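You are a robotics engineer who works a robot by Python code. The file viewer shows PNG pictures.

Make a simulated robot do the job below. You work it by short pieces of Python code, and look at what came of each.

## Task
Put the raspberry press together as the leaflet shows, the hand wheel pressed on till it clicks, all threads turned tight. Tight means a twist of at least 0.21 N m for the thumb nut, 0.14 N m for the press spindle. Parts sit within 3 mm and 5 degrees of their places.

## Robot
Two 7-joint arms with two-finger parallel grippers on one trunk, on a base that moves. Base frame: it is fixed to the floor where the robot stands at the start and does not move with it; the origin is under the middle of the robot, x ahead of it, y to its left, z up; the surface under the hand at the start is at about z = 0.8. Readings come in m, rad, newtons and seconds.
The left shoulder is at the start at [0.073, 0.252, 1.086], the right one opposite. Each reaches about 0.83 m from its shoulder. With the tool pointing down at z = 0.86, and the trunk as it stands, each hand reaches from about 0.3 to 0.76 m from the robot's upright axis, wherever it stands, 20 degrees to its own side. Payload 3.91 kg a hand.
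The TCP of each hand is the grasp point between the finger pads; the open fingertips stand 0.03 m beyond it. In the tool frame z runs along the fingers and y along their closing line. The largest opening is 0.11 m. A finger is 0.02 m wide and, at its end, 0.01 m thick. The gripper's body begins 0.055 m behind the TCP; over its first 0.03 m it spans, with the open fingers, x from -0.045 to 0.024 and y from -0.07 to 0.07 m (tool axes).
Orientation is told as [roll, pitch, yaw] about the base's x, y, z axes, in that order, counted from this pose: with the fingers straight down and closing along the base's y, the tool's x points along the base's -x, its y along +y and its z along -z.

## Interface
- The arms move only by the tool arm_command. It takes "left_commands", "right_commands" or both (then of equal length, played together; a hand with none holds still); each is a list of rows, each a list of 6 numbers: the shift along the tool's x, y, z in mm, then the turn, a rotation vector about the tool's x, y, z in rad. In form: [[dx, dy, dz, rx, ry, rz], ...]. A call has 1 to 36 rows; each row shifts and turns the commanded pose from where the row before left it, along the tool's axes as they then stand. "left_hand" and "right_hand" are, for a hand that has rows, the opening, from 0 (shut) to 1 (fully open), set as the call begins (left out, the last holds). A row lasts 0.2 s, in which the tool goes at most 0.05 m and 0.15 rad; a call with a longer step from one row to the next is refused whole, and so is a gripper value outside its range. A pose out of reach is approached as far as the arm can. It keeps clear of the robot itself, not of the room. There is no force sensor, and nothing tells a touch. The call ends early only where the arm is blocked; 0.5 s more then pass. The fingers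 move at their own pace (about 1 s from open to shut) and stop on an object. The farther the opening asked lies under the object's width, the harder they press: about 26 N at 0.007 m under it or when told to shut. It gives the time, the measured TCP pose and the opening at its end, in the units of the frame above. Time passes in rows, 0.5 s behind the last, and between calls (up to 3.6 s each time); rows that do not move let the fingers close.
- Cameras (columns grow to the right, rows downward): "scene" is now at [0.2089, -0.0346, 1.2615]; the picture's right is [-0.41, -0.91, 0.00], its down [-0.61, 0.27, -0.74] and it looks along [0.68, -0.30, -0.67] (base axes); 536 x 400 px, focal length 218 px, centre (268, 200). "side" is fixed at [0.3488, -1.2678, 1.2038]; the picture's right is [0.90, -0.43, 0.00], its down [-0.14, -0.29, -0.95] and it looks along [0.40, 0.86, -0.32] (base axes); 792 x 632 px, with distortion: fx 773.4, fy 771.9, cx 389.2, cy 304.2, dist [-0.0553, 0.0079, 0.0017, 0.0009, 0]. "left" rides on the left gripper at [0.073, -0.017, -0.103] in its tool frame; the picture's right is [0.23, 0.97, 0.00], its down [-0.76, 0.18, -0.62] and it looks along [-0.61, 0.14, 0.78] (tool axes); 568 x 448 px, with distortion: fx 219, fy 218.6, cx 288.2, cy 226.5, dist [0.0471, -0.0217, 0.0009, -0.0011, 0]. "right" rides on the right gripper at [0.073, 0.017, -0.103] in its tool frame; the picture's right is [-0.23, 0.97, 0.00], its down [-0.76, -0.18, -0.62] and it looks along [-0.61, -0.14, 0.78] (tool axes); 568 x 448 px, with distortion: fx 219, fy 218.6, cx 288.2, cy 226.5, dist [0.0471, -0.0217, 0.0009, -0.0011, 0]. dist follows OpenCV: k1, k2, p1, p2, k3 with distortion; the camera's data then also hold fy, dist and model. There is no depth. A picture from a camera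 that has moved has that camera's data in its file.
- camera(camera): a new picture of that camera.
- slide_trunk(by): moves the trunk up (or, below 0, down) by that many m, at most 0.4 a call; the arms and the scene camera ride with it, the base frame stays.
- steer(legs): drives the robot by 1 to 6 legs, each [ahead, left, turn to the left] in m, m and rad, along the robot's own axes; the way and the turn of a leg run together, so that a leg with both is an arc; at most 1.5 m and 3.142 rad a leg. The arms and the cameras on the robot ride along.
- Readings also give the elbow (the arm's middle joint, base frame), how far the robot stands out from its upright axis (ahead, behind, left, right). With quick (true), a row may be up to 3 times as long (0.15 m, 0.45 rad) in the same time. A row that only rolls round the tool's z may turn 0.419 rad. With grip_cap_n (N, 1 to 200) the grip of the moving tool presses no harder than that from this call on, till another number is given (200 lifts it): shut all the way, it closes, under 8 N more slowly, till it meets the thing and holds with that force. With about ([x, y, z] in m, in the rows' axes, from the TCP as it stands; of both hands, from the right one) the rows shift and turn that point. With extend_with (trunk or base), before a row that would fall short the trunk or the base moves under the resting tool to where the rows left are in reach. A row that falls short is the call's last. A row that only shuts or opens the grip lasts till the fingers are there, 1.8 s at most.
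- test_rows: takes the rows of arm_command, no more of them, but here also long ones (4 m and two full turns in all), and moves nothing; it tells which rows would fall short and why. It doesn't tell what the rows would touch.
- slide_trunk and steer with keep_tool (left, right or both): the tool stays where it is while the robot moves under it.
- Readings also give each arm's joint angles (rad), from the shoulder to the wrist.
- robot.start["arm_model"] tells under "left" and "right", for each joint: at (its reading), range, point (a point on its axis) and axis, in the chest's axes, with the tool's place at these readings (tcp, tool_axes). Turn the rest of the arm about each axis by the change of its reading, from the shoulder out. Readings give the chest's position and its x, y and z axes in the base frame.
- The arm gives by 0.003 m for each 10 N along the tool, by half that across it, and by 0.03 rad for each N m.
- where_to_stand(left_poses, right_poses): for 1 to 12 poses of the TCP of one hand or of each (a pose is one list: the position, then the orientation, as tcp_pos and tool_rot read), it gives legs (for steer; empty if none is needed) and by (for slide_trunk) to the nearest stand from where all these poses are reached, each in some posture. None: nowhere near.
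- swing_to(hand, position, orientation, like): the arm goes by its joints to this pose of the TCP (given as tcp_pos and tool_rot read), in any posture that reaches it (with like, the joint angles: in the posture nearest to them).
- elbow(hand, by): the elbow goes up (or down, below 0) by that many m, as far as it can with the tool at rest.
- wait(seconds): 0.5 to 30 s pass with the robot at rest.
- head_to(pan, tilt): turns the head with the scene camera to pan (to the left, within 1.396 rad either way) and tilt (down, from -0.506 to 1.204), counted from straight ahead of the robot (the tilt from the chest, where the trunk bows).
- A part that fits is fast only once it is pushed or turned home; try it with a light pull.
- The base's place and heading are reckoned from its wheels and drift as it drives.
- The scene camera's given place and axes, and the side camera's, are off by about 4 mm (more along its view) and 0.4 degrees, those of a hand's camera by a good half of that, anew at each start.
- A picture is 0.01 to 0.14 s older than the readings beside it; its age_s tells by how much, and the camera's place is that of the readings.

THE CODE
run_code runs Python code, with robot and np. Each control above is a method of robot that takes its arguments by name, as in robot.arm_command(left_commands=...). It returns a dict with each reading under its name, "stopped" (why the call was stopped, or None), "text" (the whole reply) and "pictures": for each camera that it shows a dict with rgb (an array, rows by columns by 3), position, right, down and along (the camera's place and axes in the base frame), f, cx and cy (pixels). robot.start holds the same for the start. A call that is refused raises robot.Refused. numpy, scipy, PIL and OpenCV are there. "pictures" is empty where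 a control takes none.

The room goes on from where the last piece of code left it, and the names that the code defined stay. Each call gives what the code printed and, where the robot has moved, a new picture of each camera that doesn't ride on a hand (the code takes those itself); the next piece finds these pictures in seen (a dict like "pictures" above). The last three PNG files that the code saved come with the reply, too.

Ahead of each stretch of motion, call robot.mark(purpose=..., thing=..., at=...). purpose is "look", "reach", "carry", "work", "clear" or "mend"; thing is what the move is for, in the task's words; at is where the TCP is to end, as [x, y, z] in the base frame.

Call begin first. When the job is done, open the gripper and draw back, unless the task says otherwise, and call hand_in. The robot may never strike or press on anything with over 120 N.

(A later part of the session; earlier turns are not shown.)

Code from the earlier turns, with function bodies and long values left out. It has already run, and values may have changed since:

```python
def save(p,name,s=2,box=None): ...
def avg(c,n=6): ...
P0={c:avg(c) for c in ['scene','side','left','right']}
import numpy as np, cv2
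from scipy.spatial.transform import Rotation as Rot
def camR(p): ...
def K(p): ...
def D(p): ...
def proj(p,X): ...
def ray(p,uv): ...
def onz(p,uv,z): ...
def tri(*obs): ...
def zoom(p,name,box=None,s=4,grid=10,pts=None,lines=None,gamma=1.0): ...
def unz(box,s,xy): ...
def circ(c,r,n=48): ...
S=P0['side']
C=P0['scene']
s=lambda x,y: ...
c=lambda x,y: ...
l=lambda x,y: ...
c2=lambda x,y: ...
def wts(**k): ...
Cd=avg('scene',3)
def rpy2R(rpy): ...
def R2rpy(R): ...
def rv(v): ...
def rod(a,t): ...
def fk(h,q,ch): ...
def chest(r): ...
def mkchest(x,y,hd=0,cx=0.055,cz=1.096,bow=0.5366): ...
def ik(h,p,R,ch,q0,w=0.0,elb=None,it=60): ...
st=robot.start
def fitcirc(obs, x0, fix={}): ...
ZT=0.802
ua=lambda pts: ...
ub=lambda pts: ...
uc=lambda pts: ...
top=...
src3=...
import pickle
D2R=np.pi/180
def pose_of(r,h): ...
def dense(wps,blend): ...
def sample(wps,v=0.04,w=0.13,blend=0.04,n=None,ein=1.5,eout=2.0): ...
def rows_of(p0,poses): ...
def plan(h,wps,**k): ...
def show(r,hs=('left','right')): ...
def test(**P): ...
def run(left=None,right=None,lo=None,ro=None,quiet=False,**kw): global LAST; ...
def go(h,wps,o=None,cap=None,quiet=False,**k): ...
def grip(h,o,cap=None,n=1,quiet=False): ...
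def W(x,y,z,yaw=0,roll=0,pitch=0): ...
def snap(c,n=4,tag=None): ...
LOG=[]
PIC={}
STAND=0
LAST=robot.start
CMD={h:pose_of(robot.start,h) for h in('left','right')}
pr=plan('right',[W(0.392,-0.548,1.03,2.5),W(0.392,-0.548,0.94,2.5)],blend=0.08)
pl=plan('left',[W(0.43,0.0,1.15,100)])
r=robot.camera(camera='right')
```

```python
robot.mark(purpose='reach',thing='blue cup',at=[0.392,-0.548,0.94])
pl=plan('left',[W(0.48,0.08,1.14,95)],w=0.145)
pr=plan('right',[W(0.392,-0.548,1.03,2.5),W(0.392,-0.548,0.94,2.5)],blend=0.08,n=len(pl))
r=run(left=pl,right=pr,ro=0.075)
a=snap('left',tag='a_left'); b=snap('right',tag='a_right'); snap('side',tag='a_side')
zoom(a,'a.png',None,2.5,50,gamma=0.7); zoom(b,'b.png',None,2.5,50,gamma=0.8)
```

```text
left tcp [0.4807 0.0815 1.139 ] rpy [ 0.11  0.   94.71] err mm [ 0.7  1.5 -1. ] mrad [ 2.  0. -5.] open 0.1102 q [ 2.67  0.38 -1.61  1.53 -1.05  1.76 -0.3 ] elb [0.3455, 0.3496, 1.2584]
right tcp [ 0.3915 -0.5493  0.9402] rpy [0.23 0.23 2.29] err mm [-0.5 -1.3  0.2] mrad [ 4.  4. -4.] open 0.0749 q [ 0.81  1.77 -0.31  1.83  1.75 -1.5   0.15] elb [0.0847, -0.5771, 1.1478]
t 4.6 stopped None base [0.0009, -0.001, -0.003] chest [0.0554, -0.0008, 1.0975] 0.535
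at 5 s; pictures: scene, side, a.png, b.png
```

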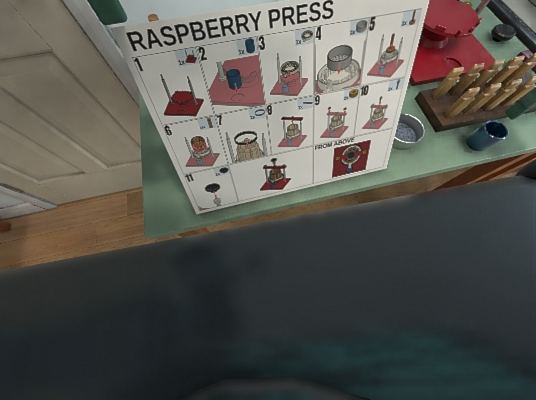

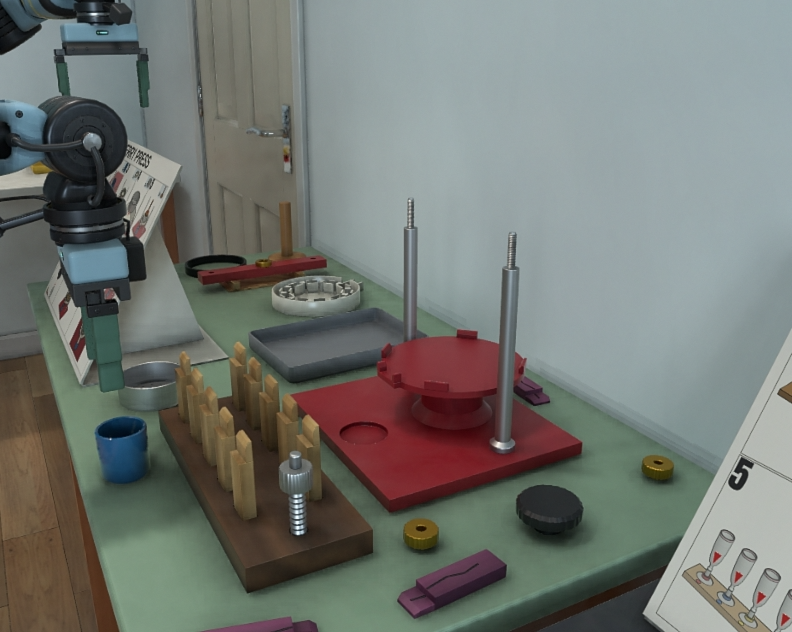

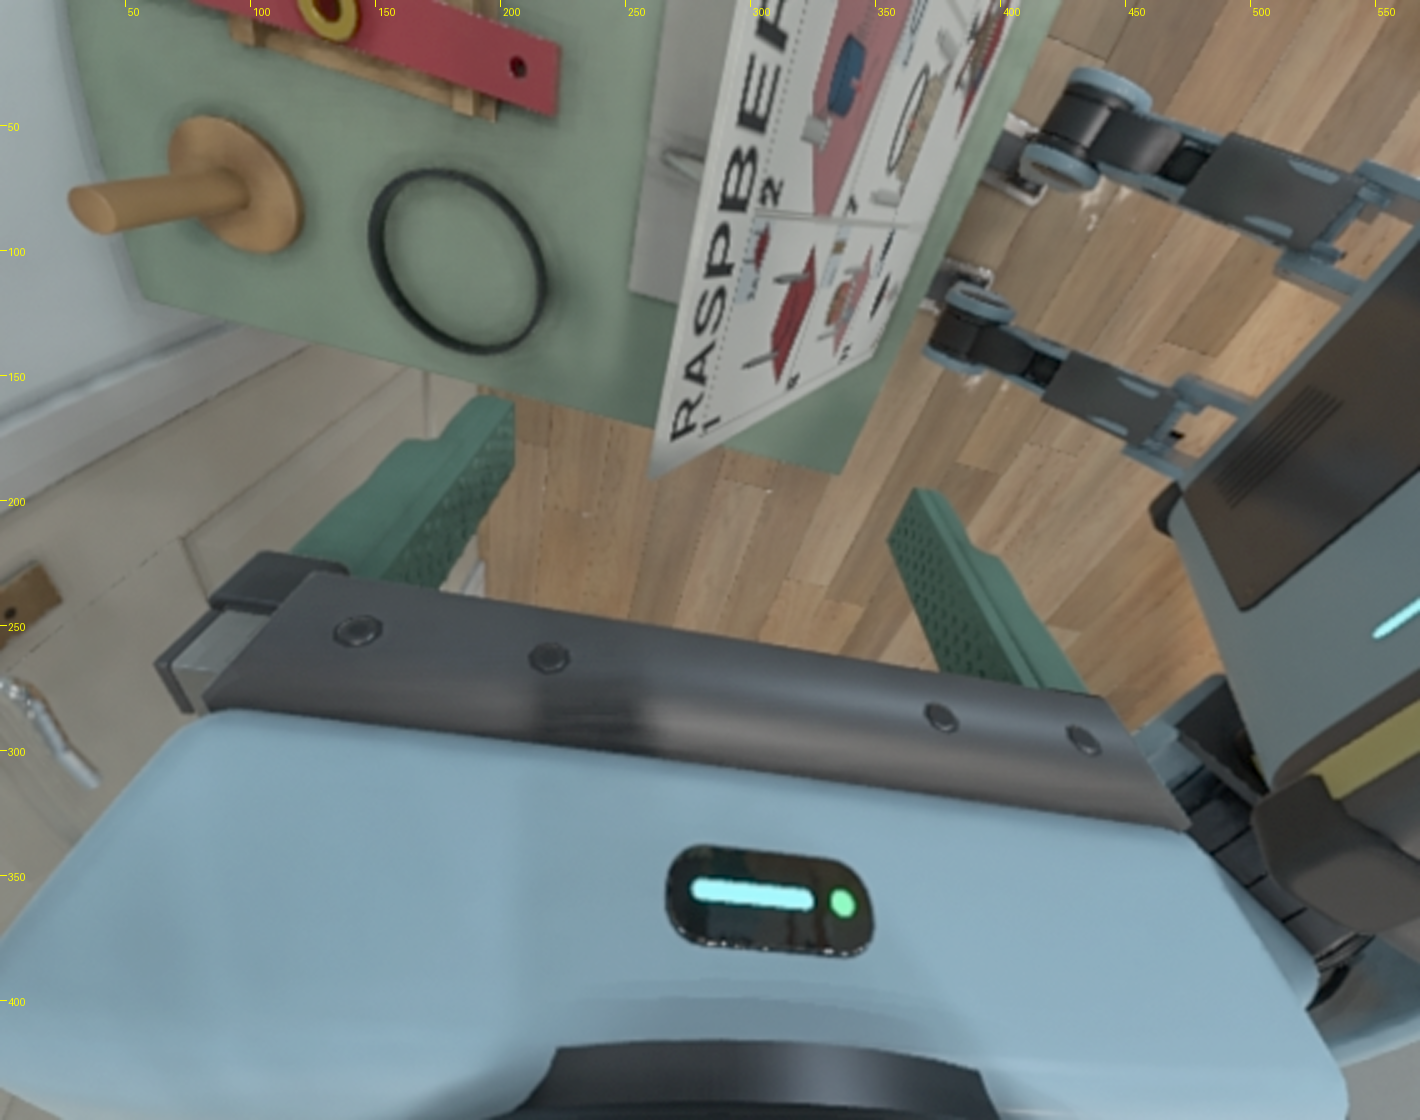

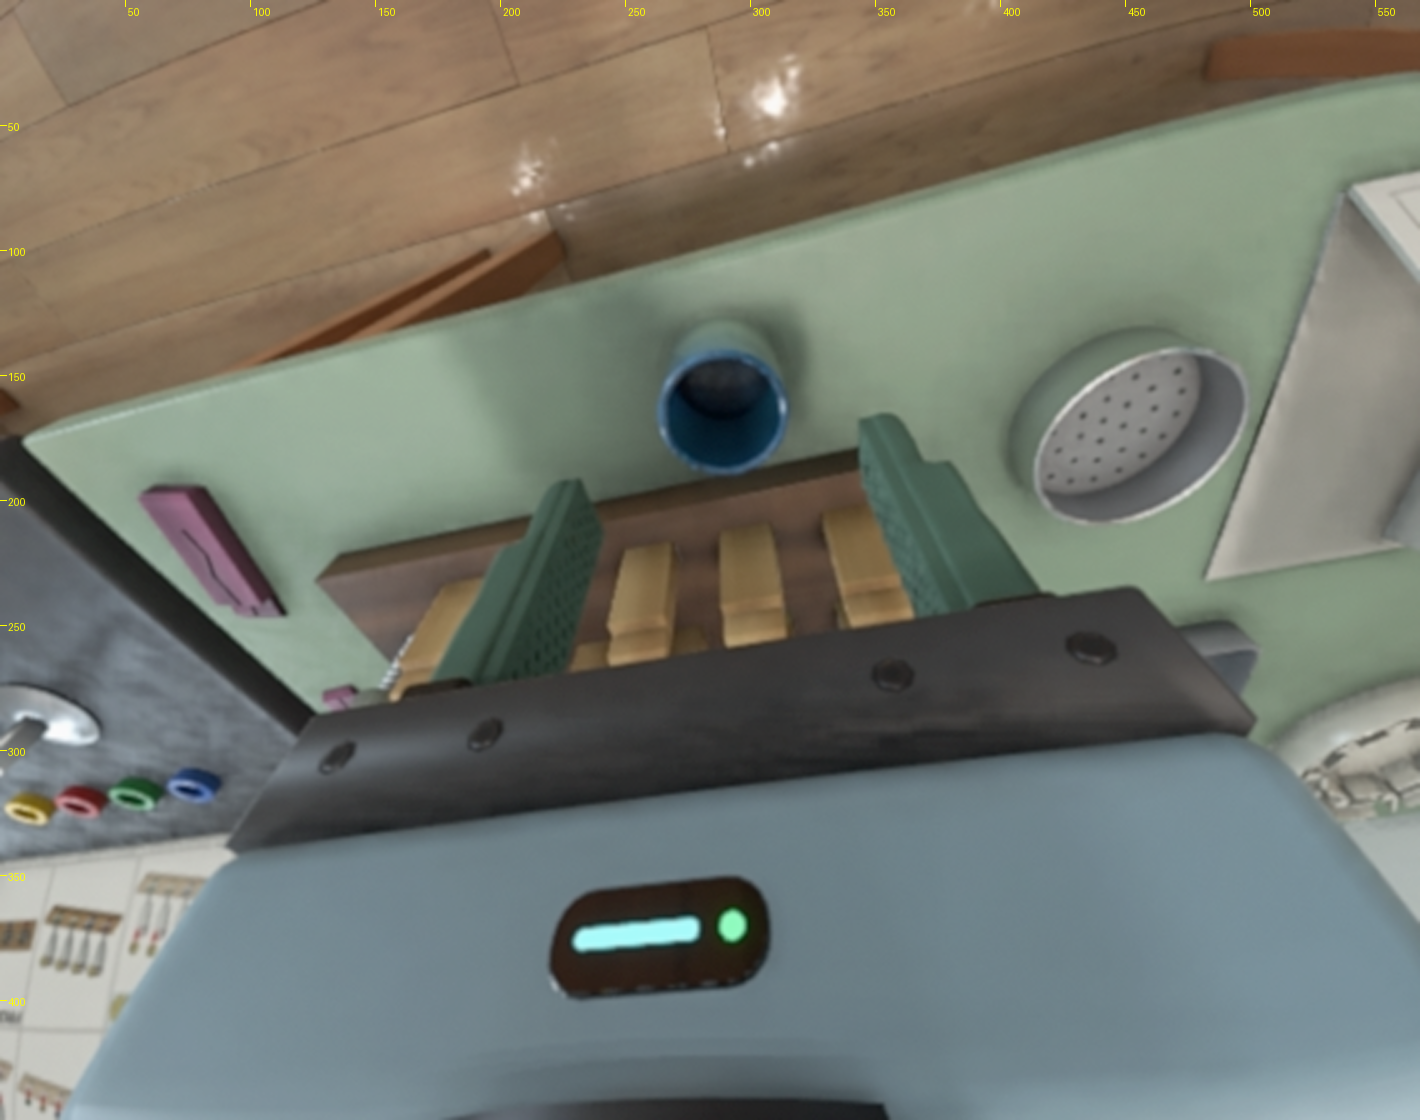

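```python
A=PIC['a_left'];B=PIC['a_right']
u=lambda pts:unz((0,0),2.5,pts)
for z in (0.3,0.4,0.5,0.6): print('knees',z,onz(A,u([(1022,160),(1078,70),(925,350),(955,285)]),z).round(3).tolist())
print('heels',onz(A,u([(1045,195),(1035,125),(992,268)]),0.02).round(3).tolist())
for z in (0.75,0.8,0.85,0.9,0.95): print('chest low',z,onz(A,u([(1183,490),(1420,225),(1152,515)]),z).round(3).tolist())
print('table legs',onz(B,u([(555,230),(567,262),(1210,40),(1205,80),(490,250)]),0).round(3).tolist())
print('table corners',onz(A,u([(840,474),(146,299)]),ZT),onz(B,u([(24,440)]),ZT))
Sa=PIC['a_side']
zoom(B,'a.png',(200,115,390,255),8,10)
zoom(Sa,'b.png',(60,280,190,495),6,10)
zoom(A,'c.png',(20,0,260,160),6,10)
```

```text
knees 0.3 [[0.097, -0.077, 0.3], [0.087, -0.177, 0.3], [0.089, 0.183, 0.3], [0.097, 0.084, 0.3]]
knees 0.4 [[0.14, -0.068, 0.4], [0.131, -0.157, 0.4], [0.133, 0.165, 0.4], [0.14, 0.076, 0.4]]
knees 0.5 [[0.183, -0.059, 0.5], [0.175, -0.137, 0.5], [0.176, 0.147, 0.5], [0.183, 0.068, 0.5]]
knees 0.6 [[0.226, -0.049, 0.6], [0.219, -0.117, 0.6], [0.22, 0.128, 0.6], [0.226, 0.061, 0.6]]
heels [[-0.096, -0.072, 0.02], [-0.014, -0.151, 0.02], [-0.076, 0.058, 0.02]]
chest low 0.75 [[-0.038, 0.145, 0.75], [-0.028, -0.101, 0.75], [-0.031, 0.179, 0.75]]
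chest low 0.8 [[0.017, 0.131, 0.8], [0.026, -0.09, 0.8], [0.023, 0.162, 0.8]]
chest low 0.85 [[0.072, 0.118, 0.85], [0.079, -0.079, 0.85], [0.077, 0.145, 0.85]]
chest low 0.9 [[0.127, 0.104, 0.9], [0.133, -0.067, 0.9], [0.131, 0.128, 0.9]]
chest low 0.95 [[0.181, 0.09, 0.95], [0.187, -0.056, 0.95], [0.185, 0.111, 0.95]]
table legs [[0.396, -0.822, 0.0], [0.442, -0.819, 0.0], [0.35, 0.14, 0.0], [0.395, 0.145, 0.0], [0.404, -0.937, 0.0]]
table corners [[0.3242 0.2102 0.802 ]
 [0.8681 0.2357 0.802 ]] [[ 0.3701 -0.8727  0.802 ]]
at 5 s; pictures: a.png, b.png, c.png
```

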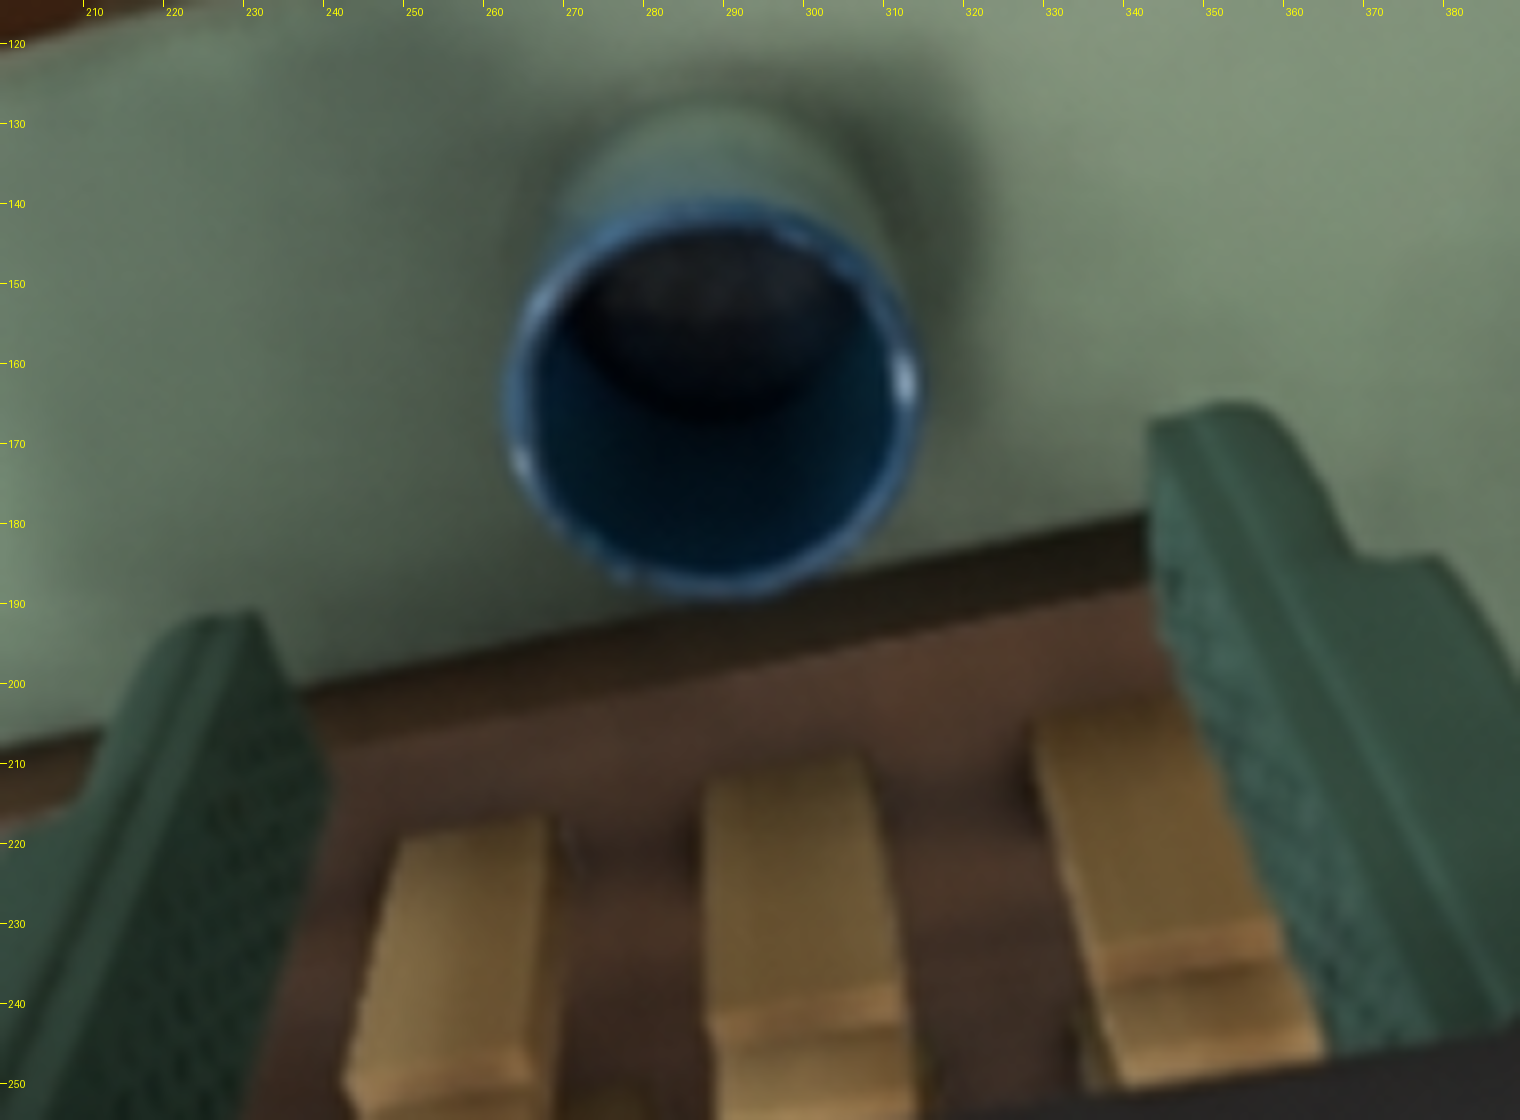

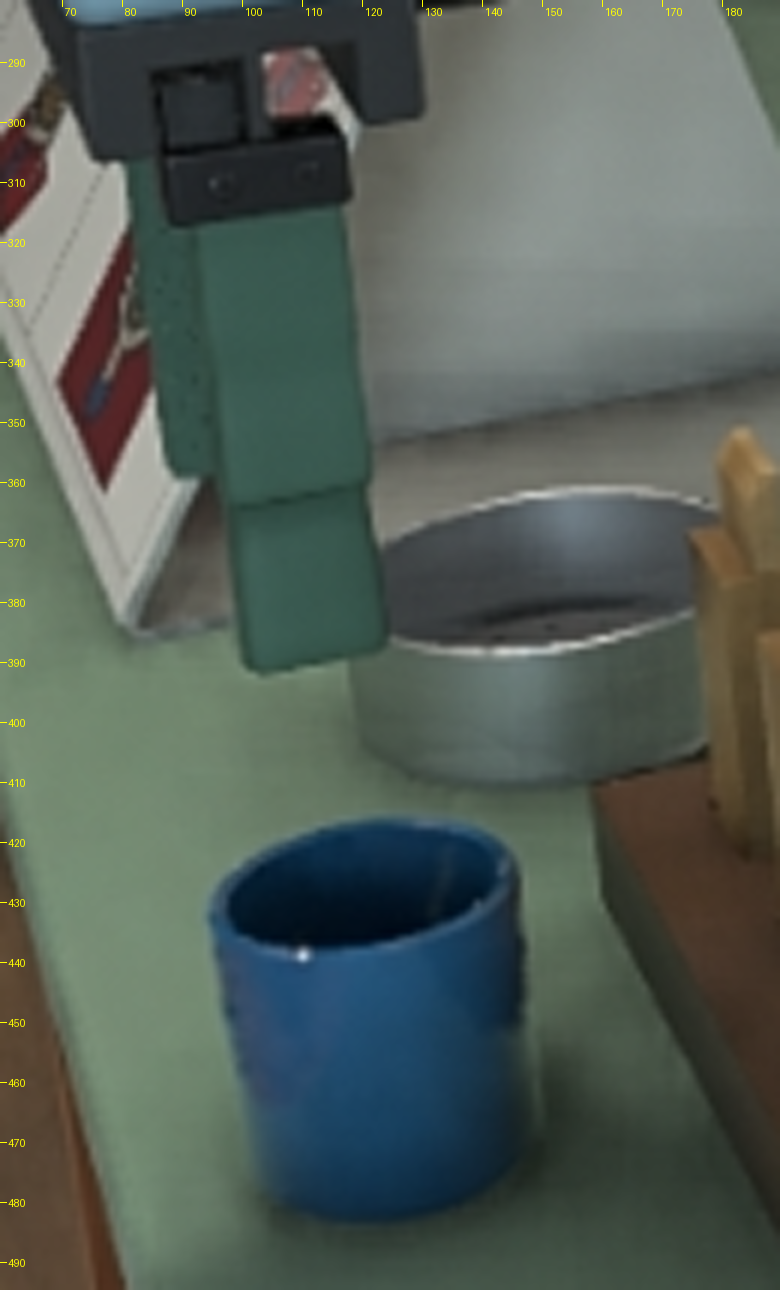

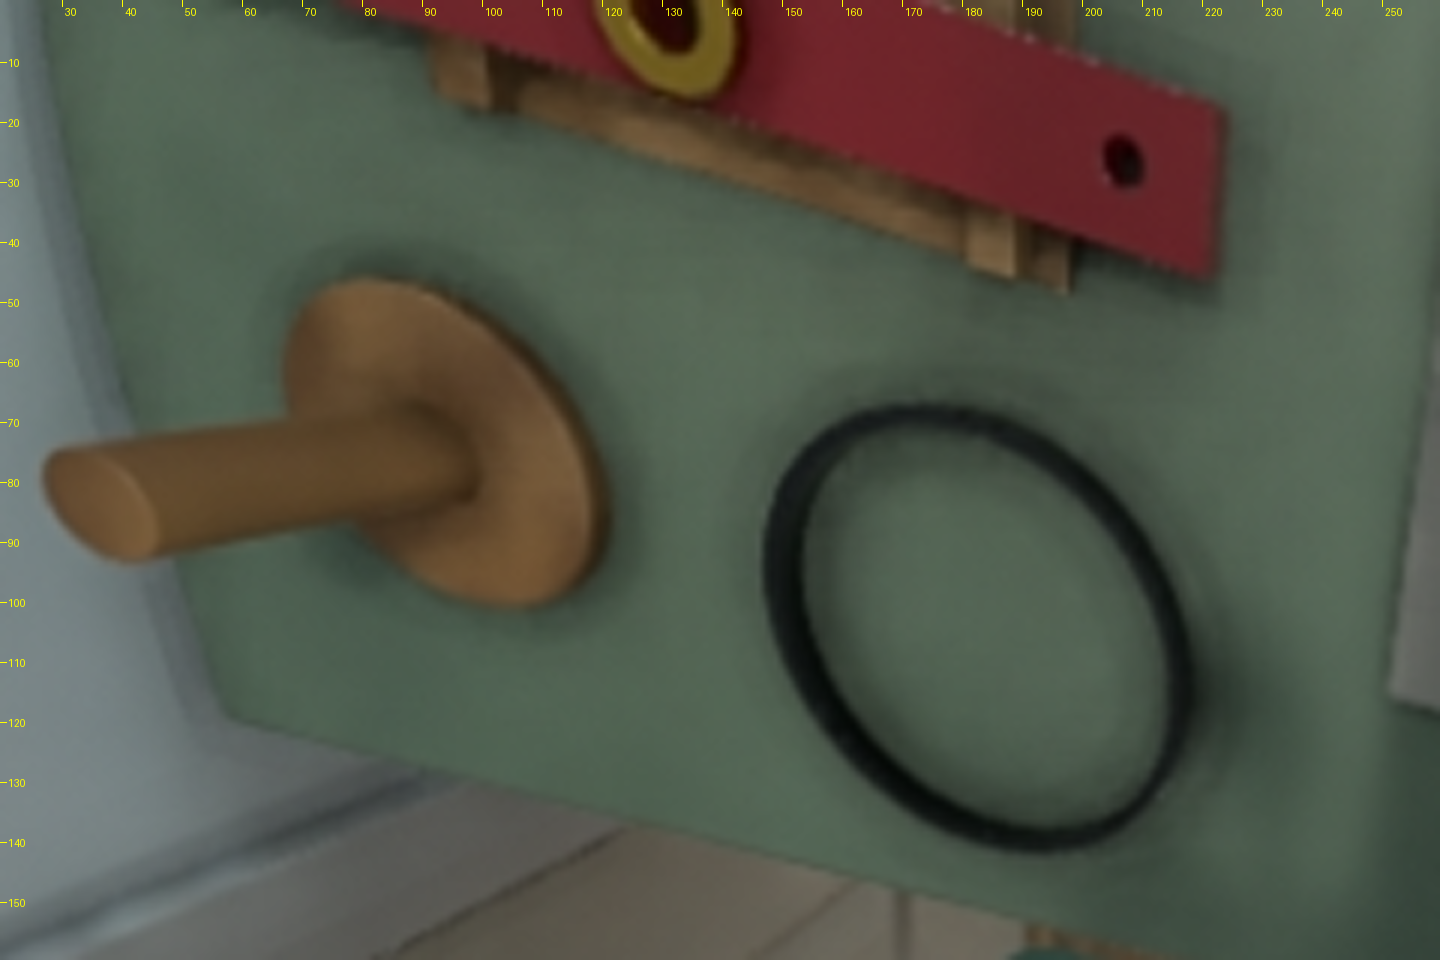

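```python
def track(h,q,poses,ch):
    out=[]
    for p in poses:
        q,e,pts=ik(h,p[:3],rpy2R(p[3:]),ch,q); out.append((q,e,pts))
    return out
for h,pp in (('left',pl),('right',pr)):
    o=track(h,st[h+'_joint angles'],pp,chest(st)); print(o[-1][0],o[-1][2][3],LAST[h+'_joint angles'],LAST[h+'_elbow'])
# leaflet surface samples
lt0,lt1,lb0,lb1=np.array([0.522,-0.307,1.067]),np.array([0.499,0.116,1.067]),np.array([0.374,-0.314,0.803]),np.array([0.351,0.107,0.803])
LEAF=np.array([(lt0*(1-a)+lt1*a)*(1-b)+(lb0*(1-a)+lb1*a)*b for a in np.linspace(0,1,30) for b in np.linspace(0,1,12)])
def segd(P,a,b):
    t=np.clip((P-a)@(b-a)/((b-a)@(b-a)),0,1); return np.linalg.norm(P-a-t[:,None]*(b-a),axis=1).min()
def armclear(pts,P=LEAF): return min(segd(P,pts[1],pts[3]),segd(P,pts[3],pts[5]))
def best(h,w,ch,seeds):
    res=[]
    for q0 in seeds:
      for ez in np.arange(1.0,1.45,0.04):
        q,e,pts=ik(h,w[:3],rpy2R(w[3:]),ch,q0,elb=ez); q,e,pts=ik(h,w[:3],rpy2R(w[3:]),ch,q)
        if e<1e-3: res.append((armclear(pts),pts[3][2],q))
    if not res: return None
    res.sort(key=lambda t:-t[0]); return res[0]
ql=np.array(LAST['left_joint angles']); qr=np.array(LAST['right_joint angles'])
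T=dict(tray=W(0.703,-0.143,0.84,110),beam=W(0.71,0.02,0.85,0),hoop=W(0.65,0.085,0.836,0),plate=W(0.79,0.133,0.93,90),pressTray=W(0.797,-0.594,0.916,90),pressHi=W(0.741,-0.596,1.1,90))
for sx,sy in [(0.22,-0.45),(0.24,-0.47),(0.2,-0.3),(0.17,-0.1)]:
    ch=mkchest(sx,sy); print('stand',sx,sy)
    for n,w in T.items():
        b=best('left',w,ch,[ql]); print('  L',n,None if b is None else (round(b[0],3),round(b[1],3),b[2].round(2)))
    for n in ('tray','beam'):
        w=T[n].copy(); w[5]=0
        b=best('right',w,ch,[qr]); print('  R',n,None if b is None else (round(b[0],3),round(b[1],3),b[2].round(2)))
```

```text
[ 2.4466  0.3515 -1.2841  1.5241 -1.245   1.9723 -0.197 ] [0.3744 0.3398 1.2011] [2.669, 0.382, -1.609, 1.529, -1.049, 1.759, -0.3] [0.3455, 0.3496, 1.2584]
[ 0.9444  1.7064 -0.3836  1.8335  1.6982 -1.5651  0.1664] [ 0.0853 -0.583   1.1278] [0.808, 1.768, -0.311, 1.829, 1.751, -1.496, 0.152] [0.0847, -0.5771, 1.1478]
stand 0.22 -0.45
  L tray (np.float64(0.101), np.float64(1.198), array([ 2.68,  0.8 , -2.54,  1.91, -1.33,  0.97, -0.38]))
  L beam (np.float64(0.056), np.float64(1.156), array([ 2.72,  1.13, -2.54,  1.67, -1.35,  1.16, -2.77]))
  L hoop (np.float64(0.014), np.float64(1.082), array([ 2.18,  1.48, -1.83,  1.73, -1.6 ,  1.39, -2.89]))
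  L plate (np.float64(0.1), np.float64(1.172), array([ 2.62,  0.9 , -2.54,  0.93, -0.98,  1.35, -1.76]))
  L pressTray None
  L pressHi None
  R tray None
  R beam None
stand 0.24 -0.47
  L tray (np.float64(0.094), np.float64(1.188), array([ 2.71,  0.91, -2.54,  1.98, -1.4 ,  1.01, -0.38]))
  L beam (np.float64(0.046), np.float64(1.143), array([ 2.76,  1.23, -2.54,  1.71, -1.4 ,  1.21, -2.8 ]))
  L hoop (np.float64(0.013), np.float64(1.082), array([ 2.31,  1.55, -1.95,  1.75, -1.6 ,  1.39, -2.95]))
  L plate (np.float64(0.097), np.float64(1.17), array([ 2.66,  0.97, -2.54,  0.97, -1.03,  1.36, -1.77]))
  L pressTray (np.float64(0.074), np.float64(1.166), array([ 2.44, -0.37, -2.22,  0.79, -0.79,  1.31, -0.62]))
  L pressHi (np.float64(0.15), np.float64(1.283), array([ 2.88, -0.37, -2.25,  0.86, -0.41,  1.5 , -0.66]))
  R tray None
  R beam None
stand 0.2 -0.3
  L tray (np.float64(0.125), np.float64(1.236), array([ 2.67,  0.31, -2.54,  1.8 , -1.05,  0.79, -0.22]))
  L beam (np.float64(0.105), np.float64(1.201), array([ 2.68,  0.78, -2.54,  1.8 , -1.24,  0.99, -2.42]))
  L hoop (np.float64(0.071), np.float64(1.0), array([ 1.35,  1.19, -0.84,  1.97, -1.81,  1.68, -2.47]))
  L plate (np.float64(0.124), np.float64(1.206), array([ 2.7 ,  0.76, -2.54,  1.28, -0.99,  1.24, -1.36]))
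  L pressTray None
  L pressHi None
  R tray None
  R beam None
stand 0.17 -0.1
  L tray (np.float64(0.117), np.float64(1.207), array([ 2.58, -0.27, -2.54,  1.28, -0.56,  0.87, -0.32]))
  L beam (np.float64(0.141), np.float64(1.233), array([ 2.64,  0.17, -2.54,  1.61, -0.86,  0.83, -2.26]))
  L hoop (np.float64(0.125), np.float64(1.0), array([ 1.75,  0.73, -1.31,  1.92, -1.81,  1.68, -2.  ]))
  L plate (np.float64(0.166), np.float64(1.233), array([ 2.66,  0.34, -2.54,  1.28, -0.77,  1.12, -1.09]))
  L pressTray None
  L pressHi None
  R tray None
  R beam None
at 5 s; pictures: none, as the robot has not moved
```

```python
T=dict(tray=W(0.703,-0.143,0.84,-70),beam=W(0.71,0.02,0.85,0),pressTray=W(0.797,-0.594,0.916,90),recess=W(0.6335,-0.6,0.86,0),sieve=W(0.45,-0.383,0.84,0))
for sx,sy,hd in [(0.2,-0.15,0),(0.18,-0.1,0),(0.2,-0.2,0),(0.17,-0.25,20),(0.15,-0.05,0),(0.15,-0.1,15),(0.12,0.0,0),(0.12,0.0,15)]:
    ch=mkchest(sx,sy,hd*D2R); print('stand',sx,sy,hd)
    for n,w in T.items():
        b=best('right',w,ch,[qr]); print('  R',n,None if b is None else (round(float(b[0]),3),round(float(b[1]),3),b[2].round(2)))
h=np.pi/2
wts(left_poses=[[0.741,-0.596,1.01,0,0,h],[0.741,-0.596,1.06,0,0,h]],right_poses=[[0.45,-0.383,0.84,0,0,0],[0.475,-0.5,0.92,0,0,h],[0.48,-0.695,0.92,0,0,h],[0.79,-0.596,0.98,0,0,h]])
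wts(right_poses=[[0.45,-0.383,0.84,0,0,0],[0.475,-0.5,0.92,0,0,h],[0.48,-0.695,0.92,0,0,h],[0.79,-0.596,1.0,0,0,h],[0.741,-0.596,1.14,0,0,h]])
wts(right_poses=[[0.741,-0.596,1.2,0,0,h]])
```

```text
stand 0.2 -0.15 0
  R tray None
  R beam None
  R pressTray (0.24, 1.16, array([-0.64,  2.28,  0.93,  1.22,  1.93, -1.36, -1.33]))
  R recess (0.245, 1.078, array([ 2.01,  1.41, -1.57,  1.93,  1.52, -1.49,  0.52]))
  R sieve None
stand 0.18 -0.1 0
  R tray None
  R beam None
  R pressTray (0.219, 1.16, array([-0.65,  2.36,  0.8 ,  0.95,  2.09, -1.35, -1.56]))
  R recess (0.248, 1.2, array([-0.07,  2.06,  0.15,  1.75,  1.92, -1.03,  0.27]))
  R sieve None
stand 0.2 -0.2 0
  R tray None
  R beam None
  R pressTray (0.268, 1.2, array([-0.5 ,  2.42,  0.66,  1.31,  2.13, -1.21, -1.27]))
  R recess (0.268, 1.2, array([-0.15,  2.08,  0.33,  2.02,  1.78, -1.04,  0.65]))
  R sieve None
stand 0.17 -0.25 20
  R tray None
  R beam None
  R pressTray (0.238, 1.082, array([-1.12,  1.77,  1.73,  1.59,  1.56, -1.65, -1.01]))
  R recess (0.238, 1.001, array([ 2.94,  1.93, -2.34,  2.21,  1.38, -1.75,  0.73]))
  R sieve None
stand 0.15 -0.05 0
  R tray None
  R beam None
  R pressTray None
  R recess (0.262, 1.16, array([-0.3 ,  1.97,  0.44,  1.5 ,  1.89, -1.17,  0.11]))
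  R sieve None
stand 0.15 -0.1 15
  R tray (0.098, 1.14, array([-0.8 ,  2.54,  1.08,  1.74,  1.72, -1.19,  2.54]))
  R beam None
  R pressTray (0.195, 1.16, array([-0.37,  2.  ,  0.55,  1.09,  2.  , -1.35, -1.54]))
  R recess (0.217, 1.2, array([ 0.74,  1.97, -0.72,  1.8 ,  1.9 , -1.03,  0.21]))
  R sieve None
stand 0.12 0.0 0
  R tray None
  R beam None
  R pressTray None
  R recess (0.26, 1.16, array([-0.45,  2.08,  0.45,  1.19,  2.09, -1.16, -0.13]))
  R sieve (0.088, 1.312, array([ 0.06,  2.54, -0.26,  2.38,  1.8 , -0.39,  0.77]))
stand 0.12 0.0 15
  R tray (0.115, 1.216, array([-0.46,  2.54,  0.53,  1.74,  2.03, -0.88,  2.2 ]))
  R beam None
  R pressTray None
  R recess (0.226, 1.16, array([ 0.68,  1.84, -0.64,  1.37,  1.96, -1.17, -0.13]))
  R sieve None
legs: [[0.225, -0.45, 0.0], [0.0, 0.0, -0.262]]
by: 0.1
legs: [[0.075, -0.375, 0.0], [0.0, 0.0, 0.524]]
by: 0.1
legs: [[0.3, -0.225, 0.0]]
by: 0.0
at 5 s; pictures: scene, side
```

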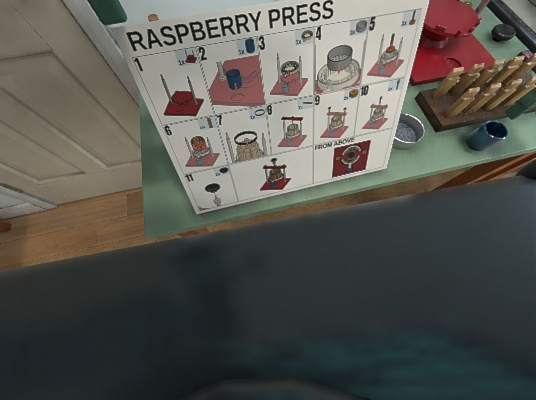

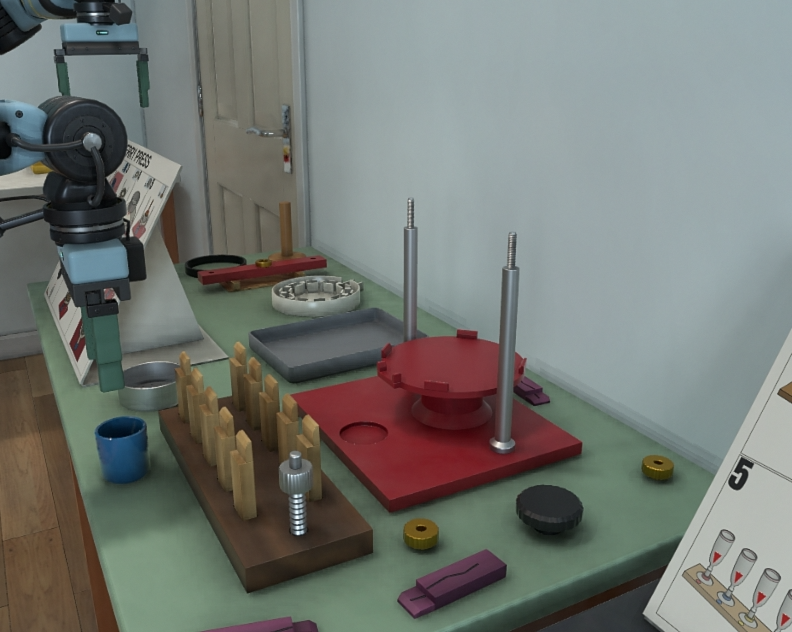

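```python
qn=np.array([2.4,0.5,-1.6,1.5,1.9,-1.5,1.0])
T=dict(tray=W(0.703,-0.143,0.84,-70),beam=W(0.71,0.02,0.85,0),pressTray=W(0.797,-0.594,0.916,90),recess=W(0.6335,-0.6,0.86,0),sieve=W(0.45,-0.383,0.84,0),hoop=W(0.65,0.085,0.836,0),plate=W(0.79,0.133,0.93,0))
for sx,sy,hd in [(0.2,-0.15,0),(0.18,-0.1,0),(0.2,-0.25,0),(0.17,-0.25,20),(0.15,-0.35,30),(0.15,-0.1,15),(0.15,-0.1,30),(0.12,0.0,0),(0.12,0.0,15)]:
    ch=mkchest(sx,sy,hd*D2R); print('stand',sx,sy,hd)
    for n,w in T.items():
        b=best('right',w,ch,[qn]); print('  R',n,None if b is None else (round(float(b[0]),3),round(float(b[1]),3),b[2].round(2)))
```

```text
stand 0.2 -0.15 0
  R tray (0.13, 1.236, array([ 2.67, -0.19, -2.54,  1.52,  2.52, -0.76,  2.19]))
  R beam (0.01, 1.075, array([ 2.09, -0.37, -1.73,  0.83,  1.66, -1.45,  1.2 ]))
  R pressTray (0.24, 1.196, array([ 2.65,  0.76, -2.54,  1.22,  2.16, -1.22, -1.41]))
  R recess (0.245, 1.134, array([ 2.85,  1.32, -2.54,  1.93,  1.65, -1.29,  0.52]))
  R sieve None
  R hoop None
  R plate None
stand 0.18 -0.1 0
  R tray (0.125, 1.233, array([ 2.64, -0.05, -2.54,  1.55,  2.41, -0.78,  2.17]))
  R beam (0.085, 1.162, array([ 2.43, -0.37, -2.34,  0.99,  2.4 , -1.09,  1.02]))
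  R pressTray (0.219, 1.16, array([ 2.49,  0.78, -2.34,  0.95,  2.09, -1.35, -1.56]))
  R recess (0.248, 1.133, array([ 2.82,  1.31, -2.54,  1.75,  1.69, -1.28,  0.34]))
  R sieve None
  R hoop (0.007, 1.073, array([ 2.08, -0.37, -1.76,  0.97,  1.65, -1.41,  1.34]))
  R plate None
stand 0.2 -0.25 0
  R tray (0.12, 1.0, array([ 1.82, -0.14, -1.34,  1.19,  1.21, -1.7 ,  2.49]))
  R beam None
  R pressTray (0.298, 1.16, array([ 2.46,  0.77, -2.09,  1.37,  1.87, -1.36, -1.07]))
  R recess (0.298, 1.0, array([ 1.39,  1.16, -0.84,  2.08,  1.37, -1.75,  0.8 ]))
  R sieve None
  R hoop None
  R plate None
stand 0.17 -0.25 20
  R tray (0.147, 1.04, array([ 1.96,  0.39, -1.53,  1.55,  1.44, -1.55,  2.73]))
  R beam (0.06, 1.137, array([ 2.36, -0.37, -2.54,  0.73,  2.59, -1.17,  1.09]))
  R pressTray (0.238, 1.151, array([ 2.93,  1.28, -2.54,  1.59,  1.78, -1.4 , -1.03]))
  R recess (0.238, 1.327, array([ 0.2 ,  2.54, -0.6 ,  2.21,  2.39, -0.38,  0.26]))
  R sieve None
  R hoop None
  R plate None
stand 0.15 -0.35 30
  R tray (0.16, 1.0, array([ 1.81,  0.33, -1.27,  1.36,  1.25, -1.7 ,  2.71]))
  R beam None
  R pressTray (0.28, 1.04, array([ 1.17,  1.38, -0.44,  1.72,  1.45, -1.8 , -0.81]))
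  R recess (0.28, 1.04, array([ 2.55,  1.88, -2.06,  2.34,  1.43, -1.62,  1.01]))
  R sieve None
  R hoop None
  R plate None
stand 0.15 -0.1 15
  R tray (0.122, 1.226, array([ 2.64,  0.37, -2.54,  1.74,  2.09, -0.83,  2.39]))
  R beam (0.109, 1.208, array([ 2.56, -0.1 , -2.54,  1.28,  2.5 , -0.92,  1.06]))
  R pressTray (0.195, 1.155, array([ 2.75,  1.15, -2.54,  1.09,  1.96, -1.37, -1.54]))
  R recess (0.217, 1.24, array([ 0.5 ,  2.11, -0.65,  1.8 ,  2.09, -0.86,  0.11]))
  R sieve None
  R hoop (0.1, 1.2, array([ 2.55, -0.27, -2.5 ,  1.26,  2.52, -0.89,  1.21]))
  R plate None
stand 0.15 -0.1 30
  R tray (0.086, 1.192, array([ 2.71,  0.89, -2.54,  2.01,  1.74, -1.  ,  2.64]))
  R beam (0.095, 1.227, array([ 2.64,  0.32, -2.54,  1.64,  2.18, -0.86,  1.35]))
  R pressTray (0.152, 1.2, array([ 0.63,  1.97, -0.68,  1.25,  2.18, -1.2 , -1.65]))
  R recess (0.168, 1.16, array([ 1.67,  2.21, -1.55,  1.84,  1.74, -1.19,  0.13]))
  R sieve None
  R hoop (0.102, 1.231, array([ 2.63,  0.09, -2.54,  1.62,  2.29, -0.78,  1.47]))
  R plate (0.079, 1.184, array([ 2.48, -0.01, -2.54,  0.79,  2.56, -1.28,  0.96]))
stand 0.12 0.0 0
  R tray (0.094, 1.206, array([ 2.55,  0.18, -2.54,  1.42,  2.31, -0.9 ,  1.96]))
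  R beam (0.086, 1.178, array([ 2.47, -0.23, -2.54,  1.03,  2.57, -1.03,  0.77]))
  R pressTray None
  R recess (0.26, 1.145, array([ 2.63,  1.11, -2.54,  1.19,  1.98, -1.22, -0.1 ]))
  R sieve (0.088, 1.079, array([ 2.23,  1.57, -1.91,  2.38,  1.42, -1.42,  0.82]))
  R hoop (0.069, 1.188, array([ 2.53, -0.37, -2.52,  1.14,  2.61, -0.93,  0.92]))
  R plate None
stand 0.12 0.0 15
  R tray (0.11, 1.203, array([ 2.64,  0.66, -2.54,  1.74,  1.96, -0.94,  2.23]))
  R beam (0.12, 1.216, array([ 2.59,  0.17, -2.54,  1.45,  2.32, -0.89,  1.02]))
  R pressTray None
  R recess (0.226, 1.16, array([ 0.68,  1.84, -0.64,  1.37,  1.96, -1.17, -0.13]))
  R sieve None
  R hoop (0.108, 1.2, array([ 2.52,  0.09, -2.37,  1.52,  2.15, -0.92,  1.31]))
  R plate None
at 5 s; pictures: none, as the robot has not moved
```

```python
def toolframe(p,h=None):
    h=h or p['cam']; s=p['state']; return np.array(s[h+'_tcp_pos']),rpy2R(s[h+'_tool_rot'])
t,R=toolframe(B)
print('cam in tool',R.T@(B['position']-t)); print((R.T@camR(B)).T)
for k in ('s0_right','a_left','s0_left'):
    t_,R_=toolframe(PIC[k]); print(k,R_.T@(PIC[k]['position']-t_),(R_.T@camR(PIC[k])).T.ravel())
ub=lambda pts:unz((200,115),8,pts)
tips=np.array([[.01,.0375,.03],[-.01,.0375,.03],[.01,-.0375,.03],[-.01,-.0375,.03]])
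print(proj(B,t+tips@R.T)); print(ub([(1148,422),(1150,575),(258,610),(333,785)]))
rim=ub([(502,400),(520,310),(600,225),(715,199),(820,222),(900,300),(925,385),(905,490),(820,575),(720,602),(610,575),(525,490)])
rimS=unz((60,280),6,[(208,915),(250,865),(330,828),(410,817),(480,830),(520,868),(480,915),(400,948),(300,960),(235,948)])
print(fitcirc([(B,rim)],[.395,-.548,.85,.024],{'z':.85}))
print(fitcirc([(B,rim),(Sa,rimS)],[.395,-.548,.85,.024]))
print(fitcirc([(Sa,rimS)],[.395,-.548,.85,.024],{'z':.85}))
tipsO=np.array([[.01,-.0475,.03],[-.01,-.0475,.03]])
print(proj(Sa,t+tipsO@R.T),unz((60,280),6,[(246,676),(390,645)]))
```

```text
cam in tool [ 0.0731  0.017  -0.101 ]
[[-0.2264  0.974   0.0021]
 [-0.7609 -0.1755 -0.6248]
 [-0.6081 -0.1429  0.7808]]
s0_right [ 0.0735  0.0167 -0.1019] [-0.2278  0.9737  0.0022 -0.7617 -0.1768 -0.6234 -0.6067 -0.1436  0.782 ]
a_left [ 0.0728 -0.0164 -0.105 ] [ 0.2284  0.9735 -0.0003 -0.7607  0.1783 -0.6242 -0.6076  0.1427  0.7813]
s0_left [ 0.0737 -0.0158 -0.1029] [ 0.2271  0.9738 -0.002  -0.7622  0.1765 -0.6229 -0.6062  0.1431  0.7823]
[[343.2923 166.806 ]
 [345.3783 193.9986]
 [231.0666 190.5978]
 [241.693  214.134 ]]
[[343.0625 167.3125]
 [343.3125 186.4375]
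 [231.8125 190.8125]
 [241.1875 212.6875]]
(array([ 0.3984, -0.5502,  0.85  ,  0.0242]), np.float64(0.200292187912386))
(array([ 0.3977, -0.55  ,  0.8519,  0.024 ]), np.float64(0.35122815225571574))
(array([ 0.3983, -0.5459,  0.85  ,  0.0245]), np.float64(0.36984573915148244))
[[102.5476 394.8331]
 [125.5109 390.5814]] [[100.5833 392.25  ]
 [124.5833 387.0833]]
at 5 s; pictures: none, as the robot has not moved
```

```python
def mount(h):
    sg=1 if h=='right' else -1
    az=np.arcsin(0.2275); el=np.arcsin(0.6240)
    al=np.array([-np.sin(el)*np.cos(az),-sg*np.sin(el)*np.sin(az),np.cos(el)]); ri=np.array([-sg*np.sin(az),np.cos(az),0]); dn=np.cross(al,ri)
    return np.array([0.0732,sg*0.0168,-0.1028]),np.array([ri,dn,al]).T
def tool(p):
    mp,mR=mount(p['cam']); R=Rot.from_matrix(camR(p)@mR.T).as_matrix(); return p['position']-R@mp,R
def tpose(p):
    t,R=tool(p); return np.r_[t,R2rpy(R)]
for k in ('s0_right','a_right','s0_left','a_left'):
    p=PIC[k]; print(k,tpose(p),p['cmd'][p['cam']],pose_of(p['state'],p['cam']))
robot.mark(purpose='reach',thing='blue cup',at=[0.398,-0.5495,0.852])
r=go('right',[W(0.398,-0.5495,0.91,2.5),W(0.398,-0.5495,0.852,2.5)],v=0.03,blend=0.02)
r=grip('right',0.0,cap=15)
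b=snap('right',tag='cup_grip'); s_=snap('side',tag='cup_grip_side'); print(tpose(b))
zoom(b,'a.png',(180,100,400,280),5,10)
```

```text
s0_right [ 0.3211 -0.4358  1.159  -0.0029 -0.0018 -0.0003] [ 0.3215 -0.4355  1.1599 -0.001  -0.003   0.    ] [ 0.3215 -0.4355  1.1599 -0.001  -0.003   0.    ]
a_right [ 0.3917 -0.5492  0.9385  0.0018  0.0036  0.0412] [ 0.392  -0.548   0.94    0.      0.      0.0436] [ 0.3915 -0.5493  0.9402  0.004   0.004   0.04  ]
s0_left [ 0.4278 -0.0523  1.1176  0.0007 -0.0001  0.0007] [ 0.4285 -0.0534  1.1176 -0.001  -0.002   0.001 ] [ 0.4285 -0.0534  1.1176 -0.001  -0.002   0.001 ]
a_left [ 0.4801  0.0818  1.1413  0.0023 -0.0002  1.6539] [0.48   0.08   1.14   0.     0.     1.6581] [0.4807 0.0815 1.139  0.002  0.     1.653 ]
right tcp [ 0.3967 -0.5509  0.8519] rpy [0.11 0.23 2.29] err mm [-1.3 -1.4 -0.1] mrad [ 2.  4. -4.] open 0.0749 q [ 0.72  1.65 -0.39  1.81  1.6  -1.36  0.17] elb [0.0943, -0.5841, 1.1063]
t 5.9 stopped None base [0.0009, -0.001, -0.003] chest [0.0554, -0.0007, 1.0975] 0.535
right tcp [ 0.3964 -0.5523  0.8533] rpy [0.11 0.23 2.29] err mm [-1.6 -2.8  1.3] mrad [ 2.  4. -4.] open 0.0473 q [ 0.72  1.66 -0.39  1.81  1.61 -1.36  0.17] elb [0.097, -0.5866, 1.1103]
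t 7.8 stopped None base [0.0009, -0.001, -0.003] chest [0.0554, -0.0007, 1.0975] 0.535
[ 0.3963 -0.5511  0.8516  0.001   0.0044  0.0425]
at 8 s; pictures: scene, side, a.png
```

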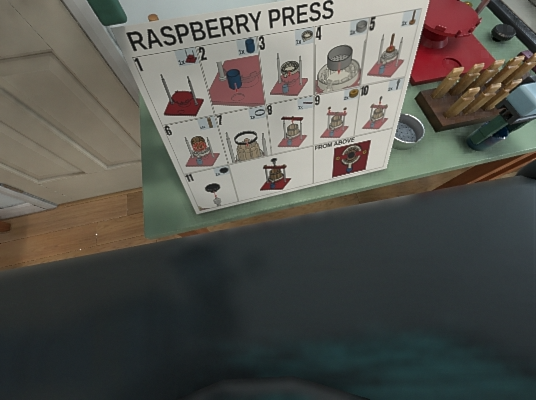

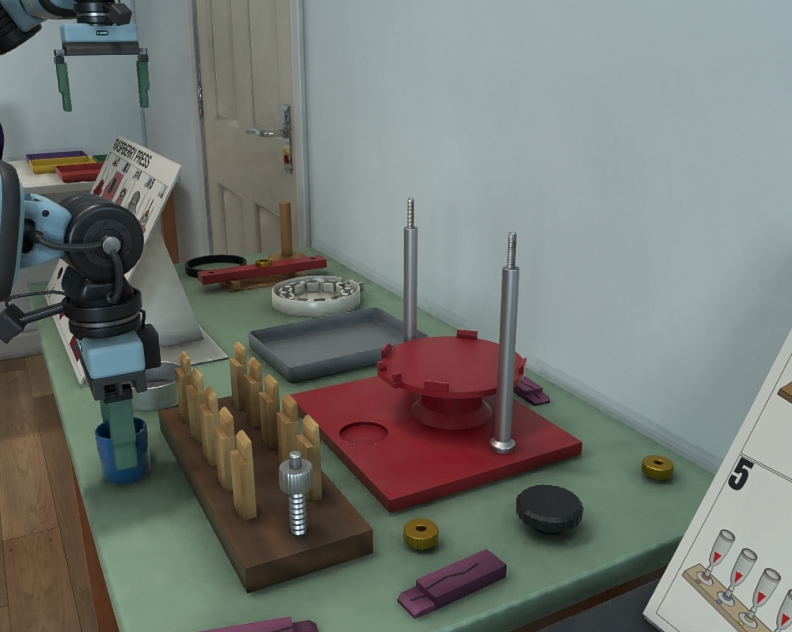

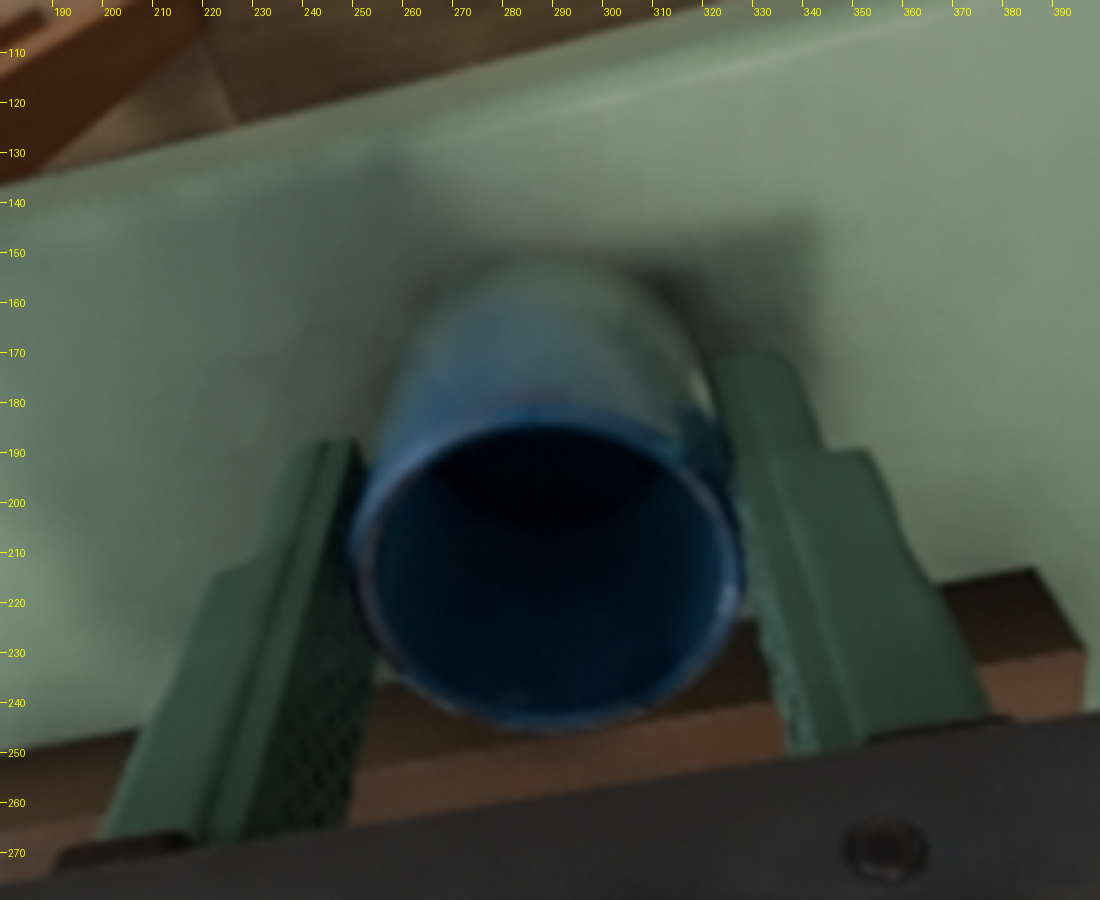

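```python
def resync(r,hs=('left','right')):
    global LAST
    LAST=r
    for h in hs:
        p=snap(h,1); m=tpose(p); y0=CMD[h][5]
        m[5]+=2*np.pi*np.round((y0-m[5])/(2*np.pi)); CMD[h]=m
robot.mark(purpose='carry',thing='blue cup',at=[0.397,-0.551,0.952])
r=robot.slide_trunk(by=0.1); print(r['text']); resync(r); print(CMD)
b=snap('right',tag='cup_up'); 
zoom(b,'a.png',(180,100,400,280),5,10)
zoom(snap('left',tag='l_up'),'b.png',None,2.5,50,gamma=0.7)
```

```text
clock: 9.7
left_tcp_pos: [0.4815, 0.0809, 1.2378]
left_tool_rot: [0.001, -0.001, 1.661]
left_opening: 0.1102
left_joint angles: [2.272, 0.328, -1.312, 1.429, -1.285, 1.965, -0.279]
left_elbow: [0.3559, 0.3334, 1.3028]
right_tcp_pos: [0.3989, -0.5509, 0.9508]
right_tool_rot: [-0.003, 0.006, 0.043]
right_opening: 0.0473
right_joint angles: [0.641, 1.429, -0.29, 1.728, 1.431, -1.583, 0.154]
right_elbow: [0.0908, -0.576, 1.1415]
trunk travel left (down, up): [-0.45, 0.064]
robot x, y, heading: [0.0009, -0.001, -0.003]
stands out: [0.552, 0.28, 0.405, 0.642]
chest position: [0.031, -0.0007, 1.1966]
chest axes: [[0.933, 0.0001, -0.3598], [0.0, 1.0, 0.0001], [0.3598, -0.0001, 0.933]]
head pan, tilt: [-0.202, 1.199]
{'left': array([ 0.4809,  0.081 ,  1.2386,  0.0004, -0.0008,  1.661 ]), 'right': array([ 0.3975, -0.5482,  0.9485, -0.0021,  0.0052,  0.0418])}
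at 10 s; pictures: scene, side, a.png, b.png
```

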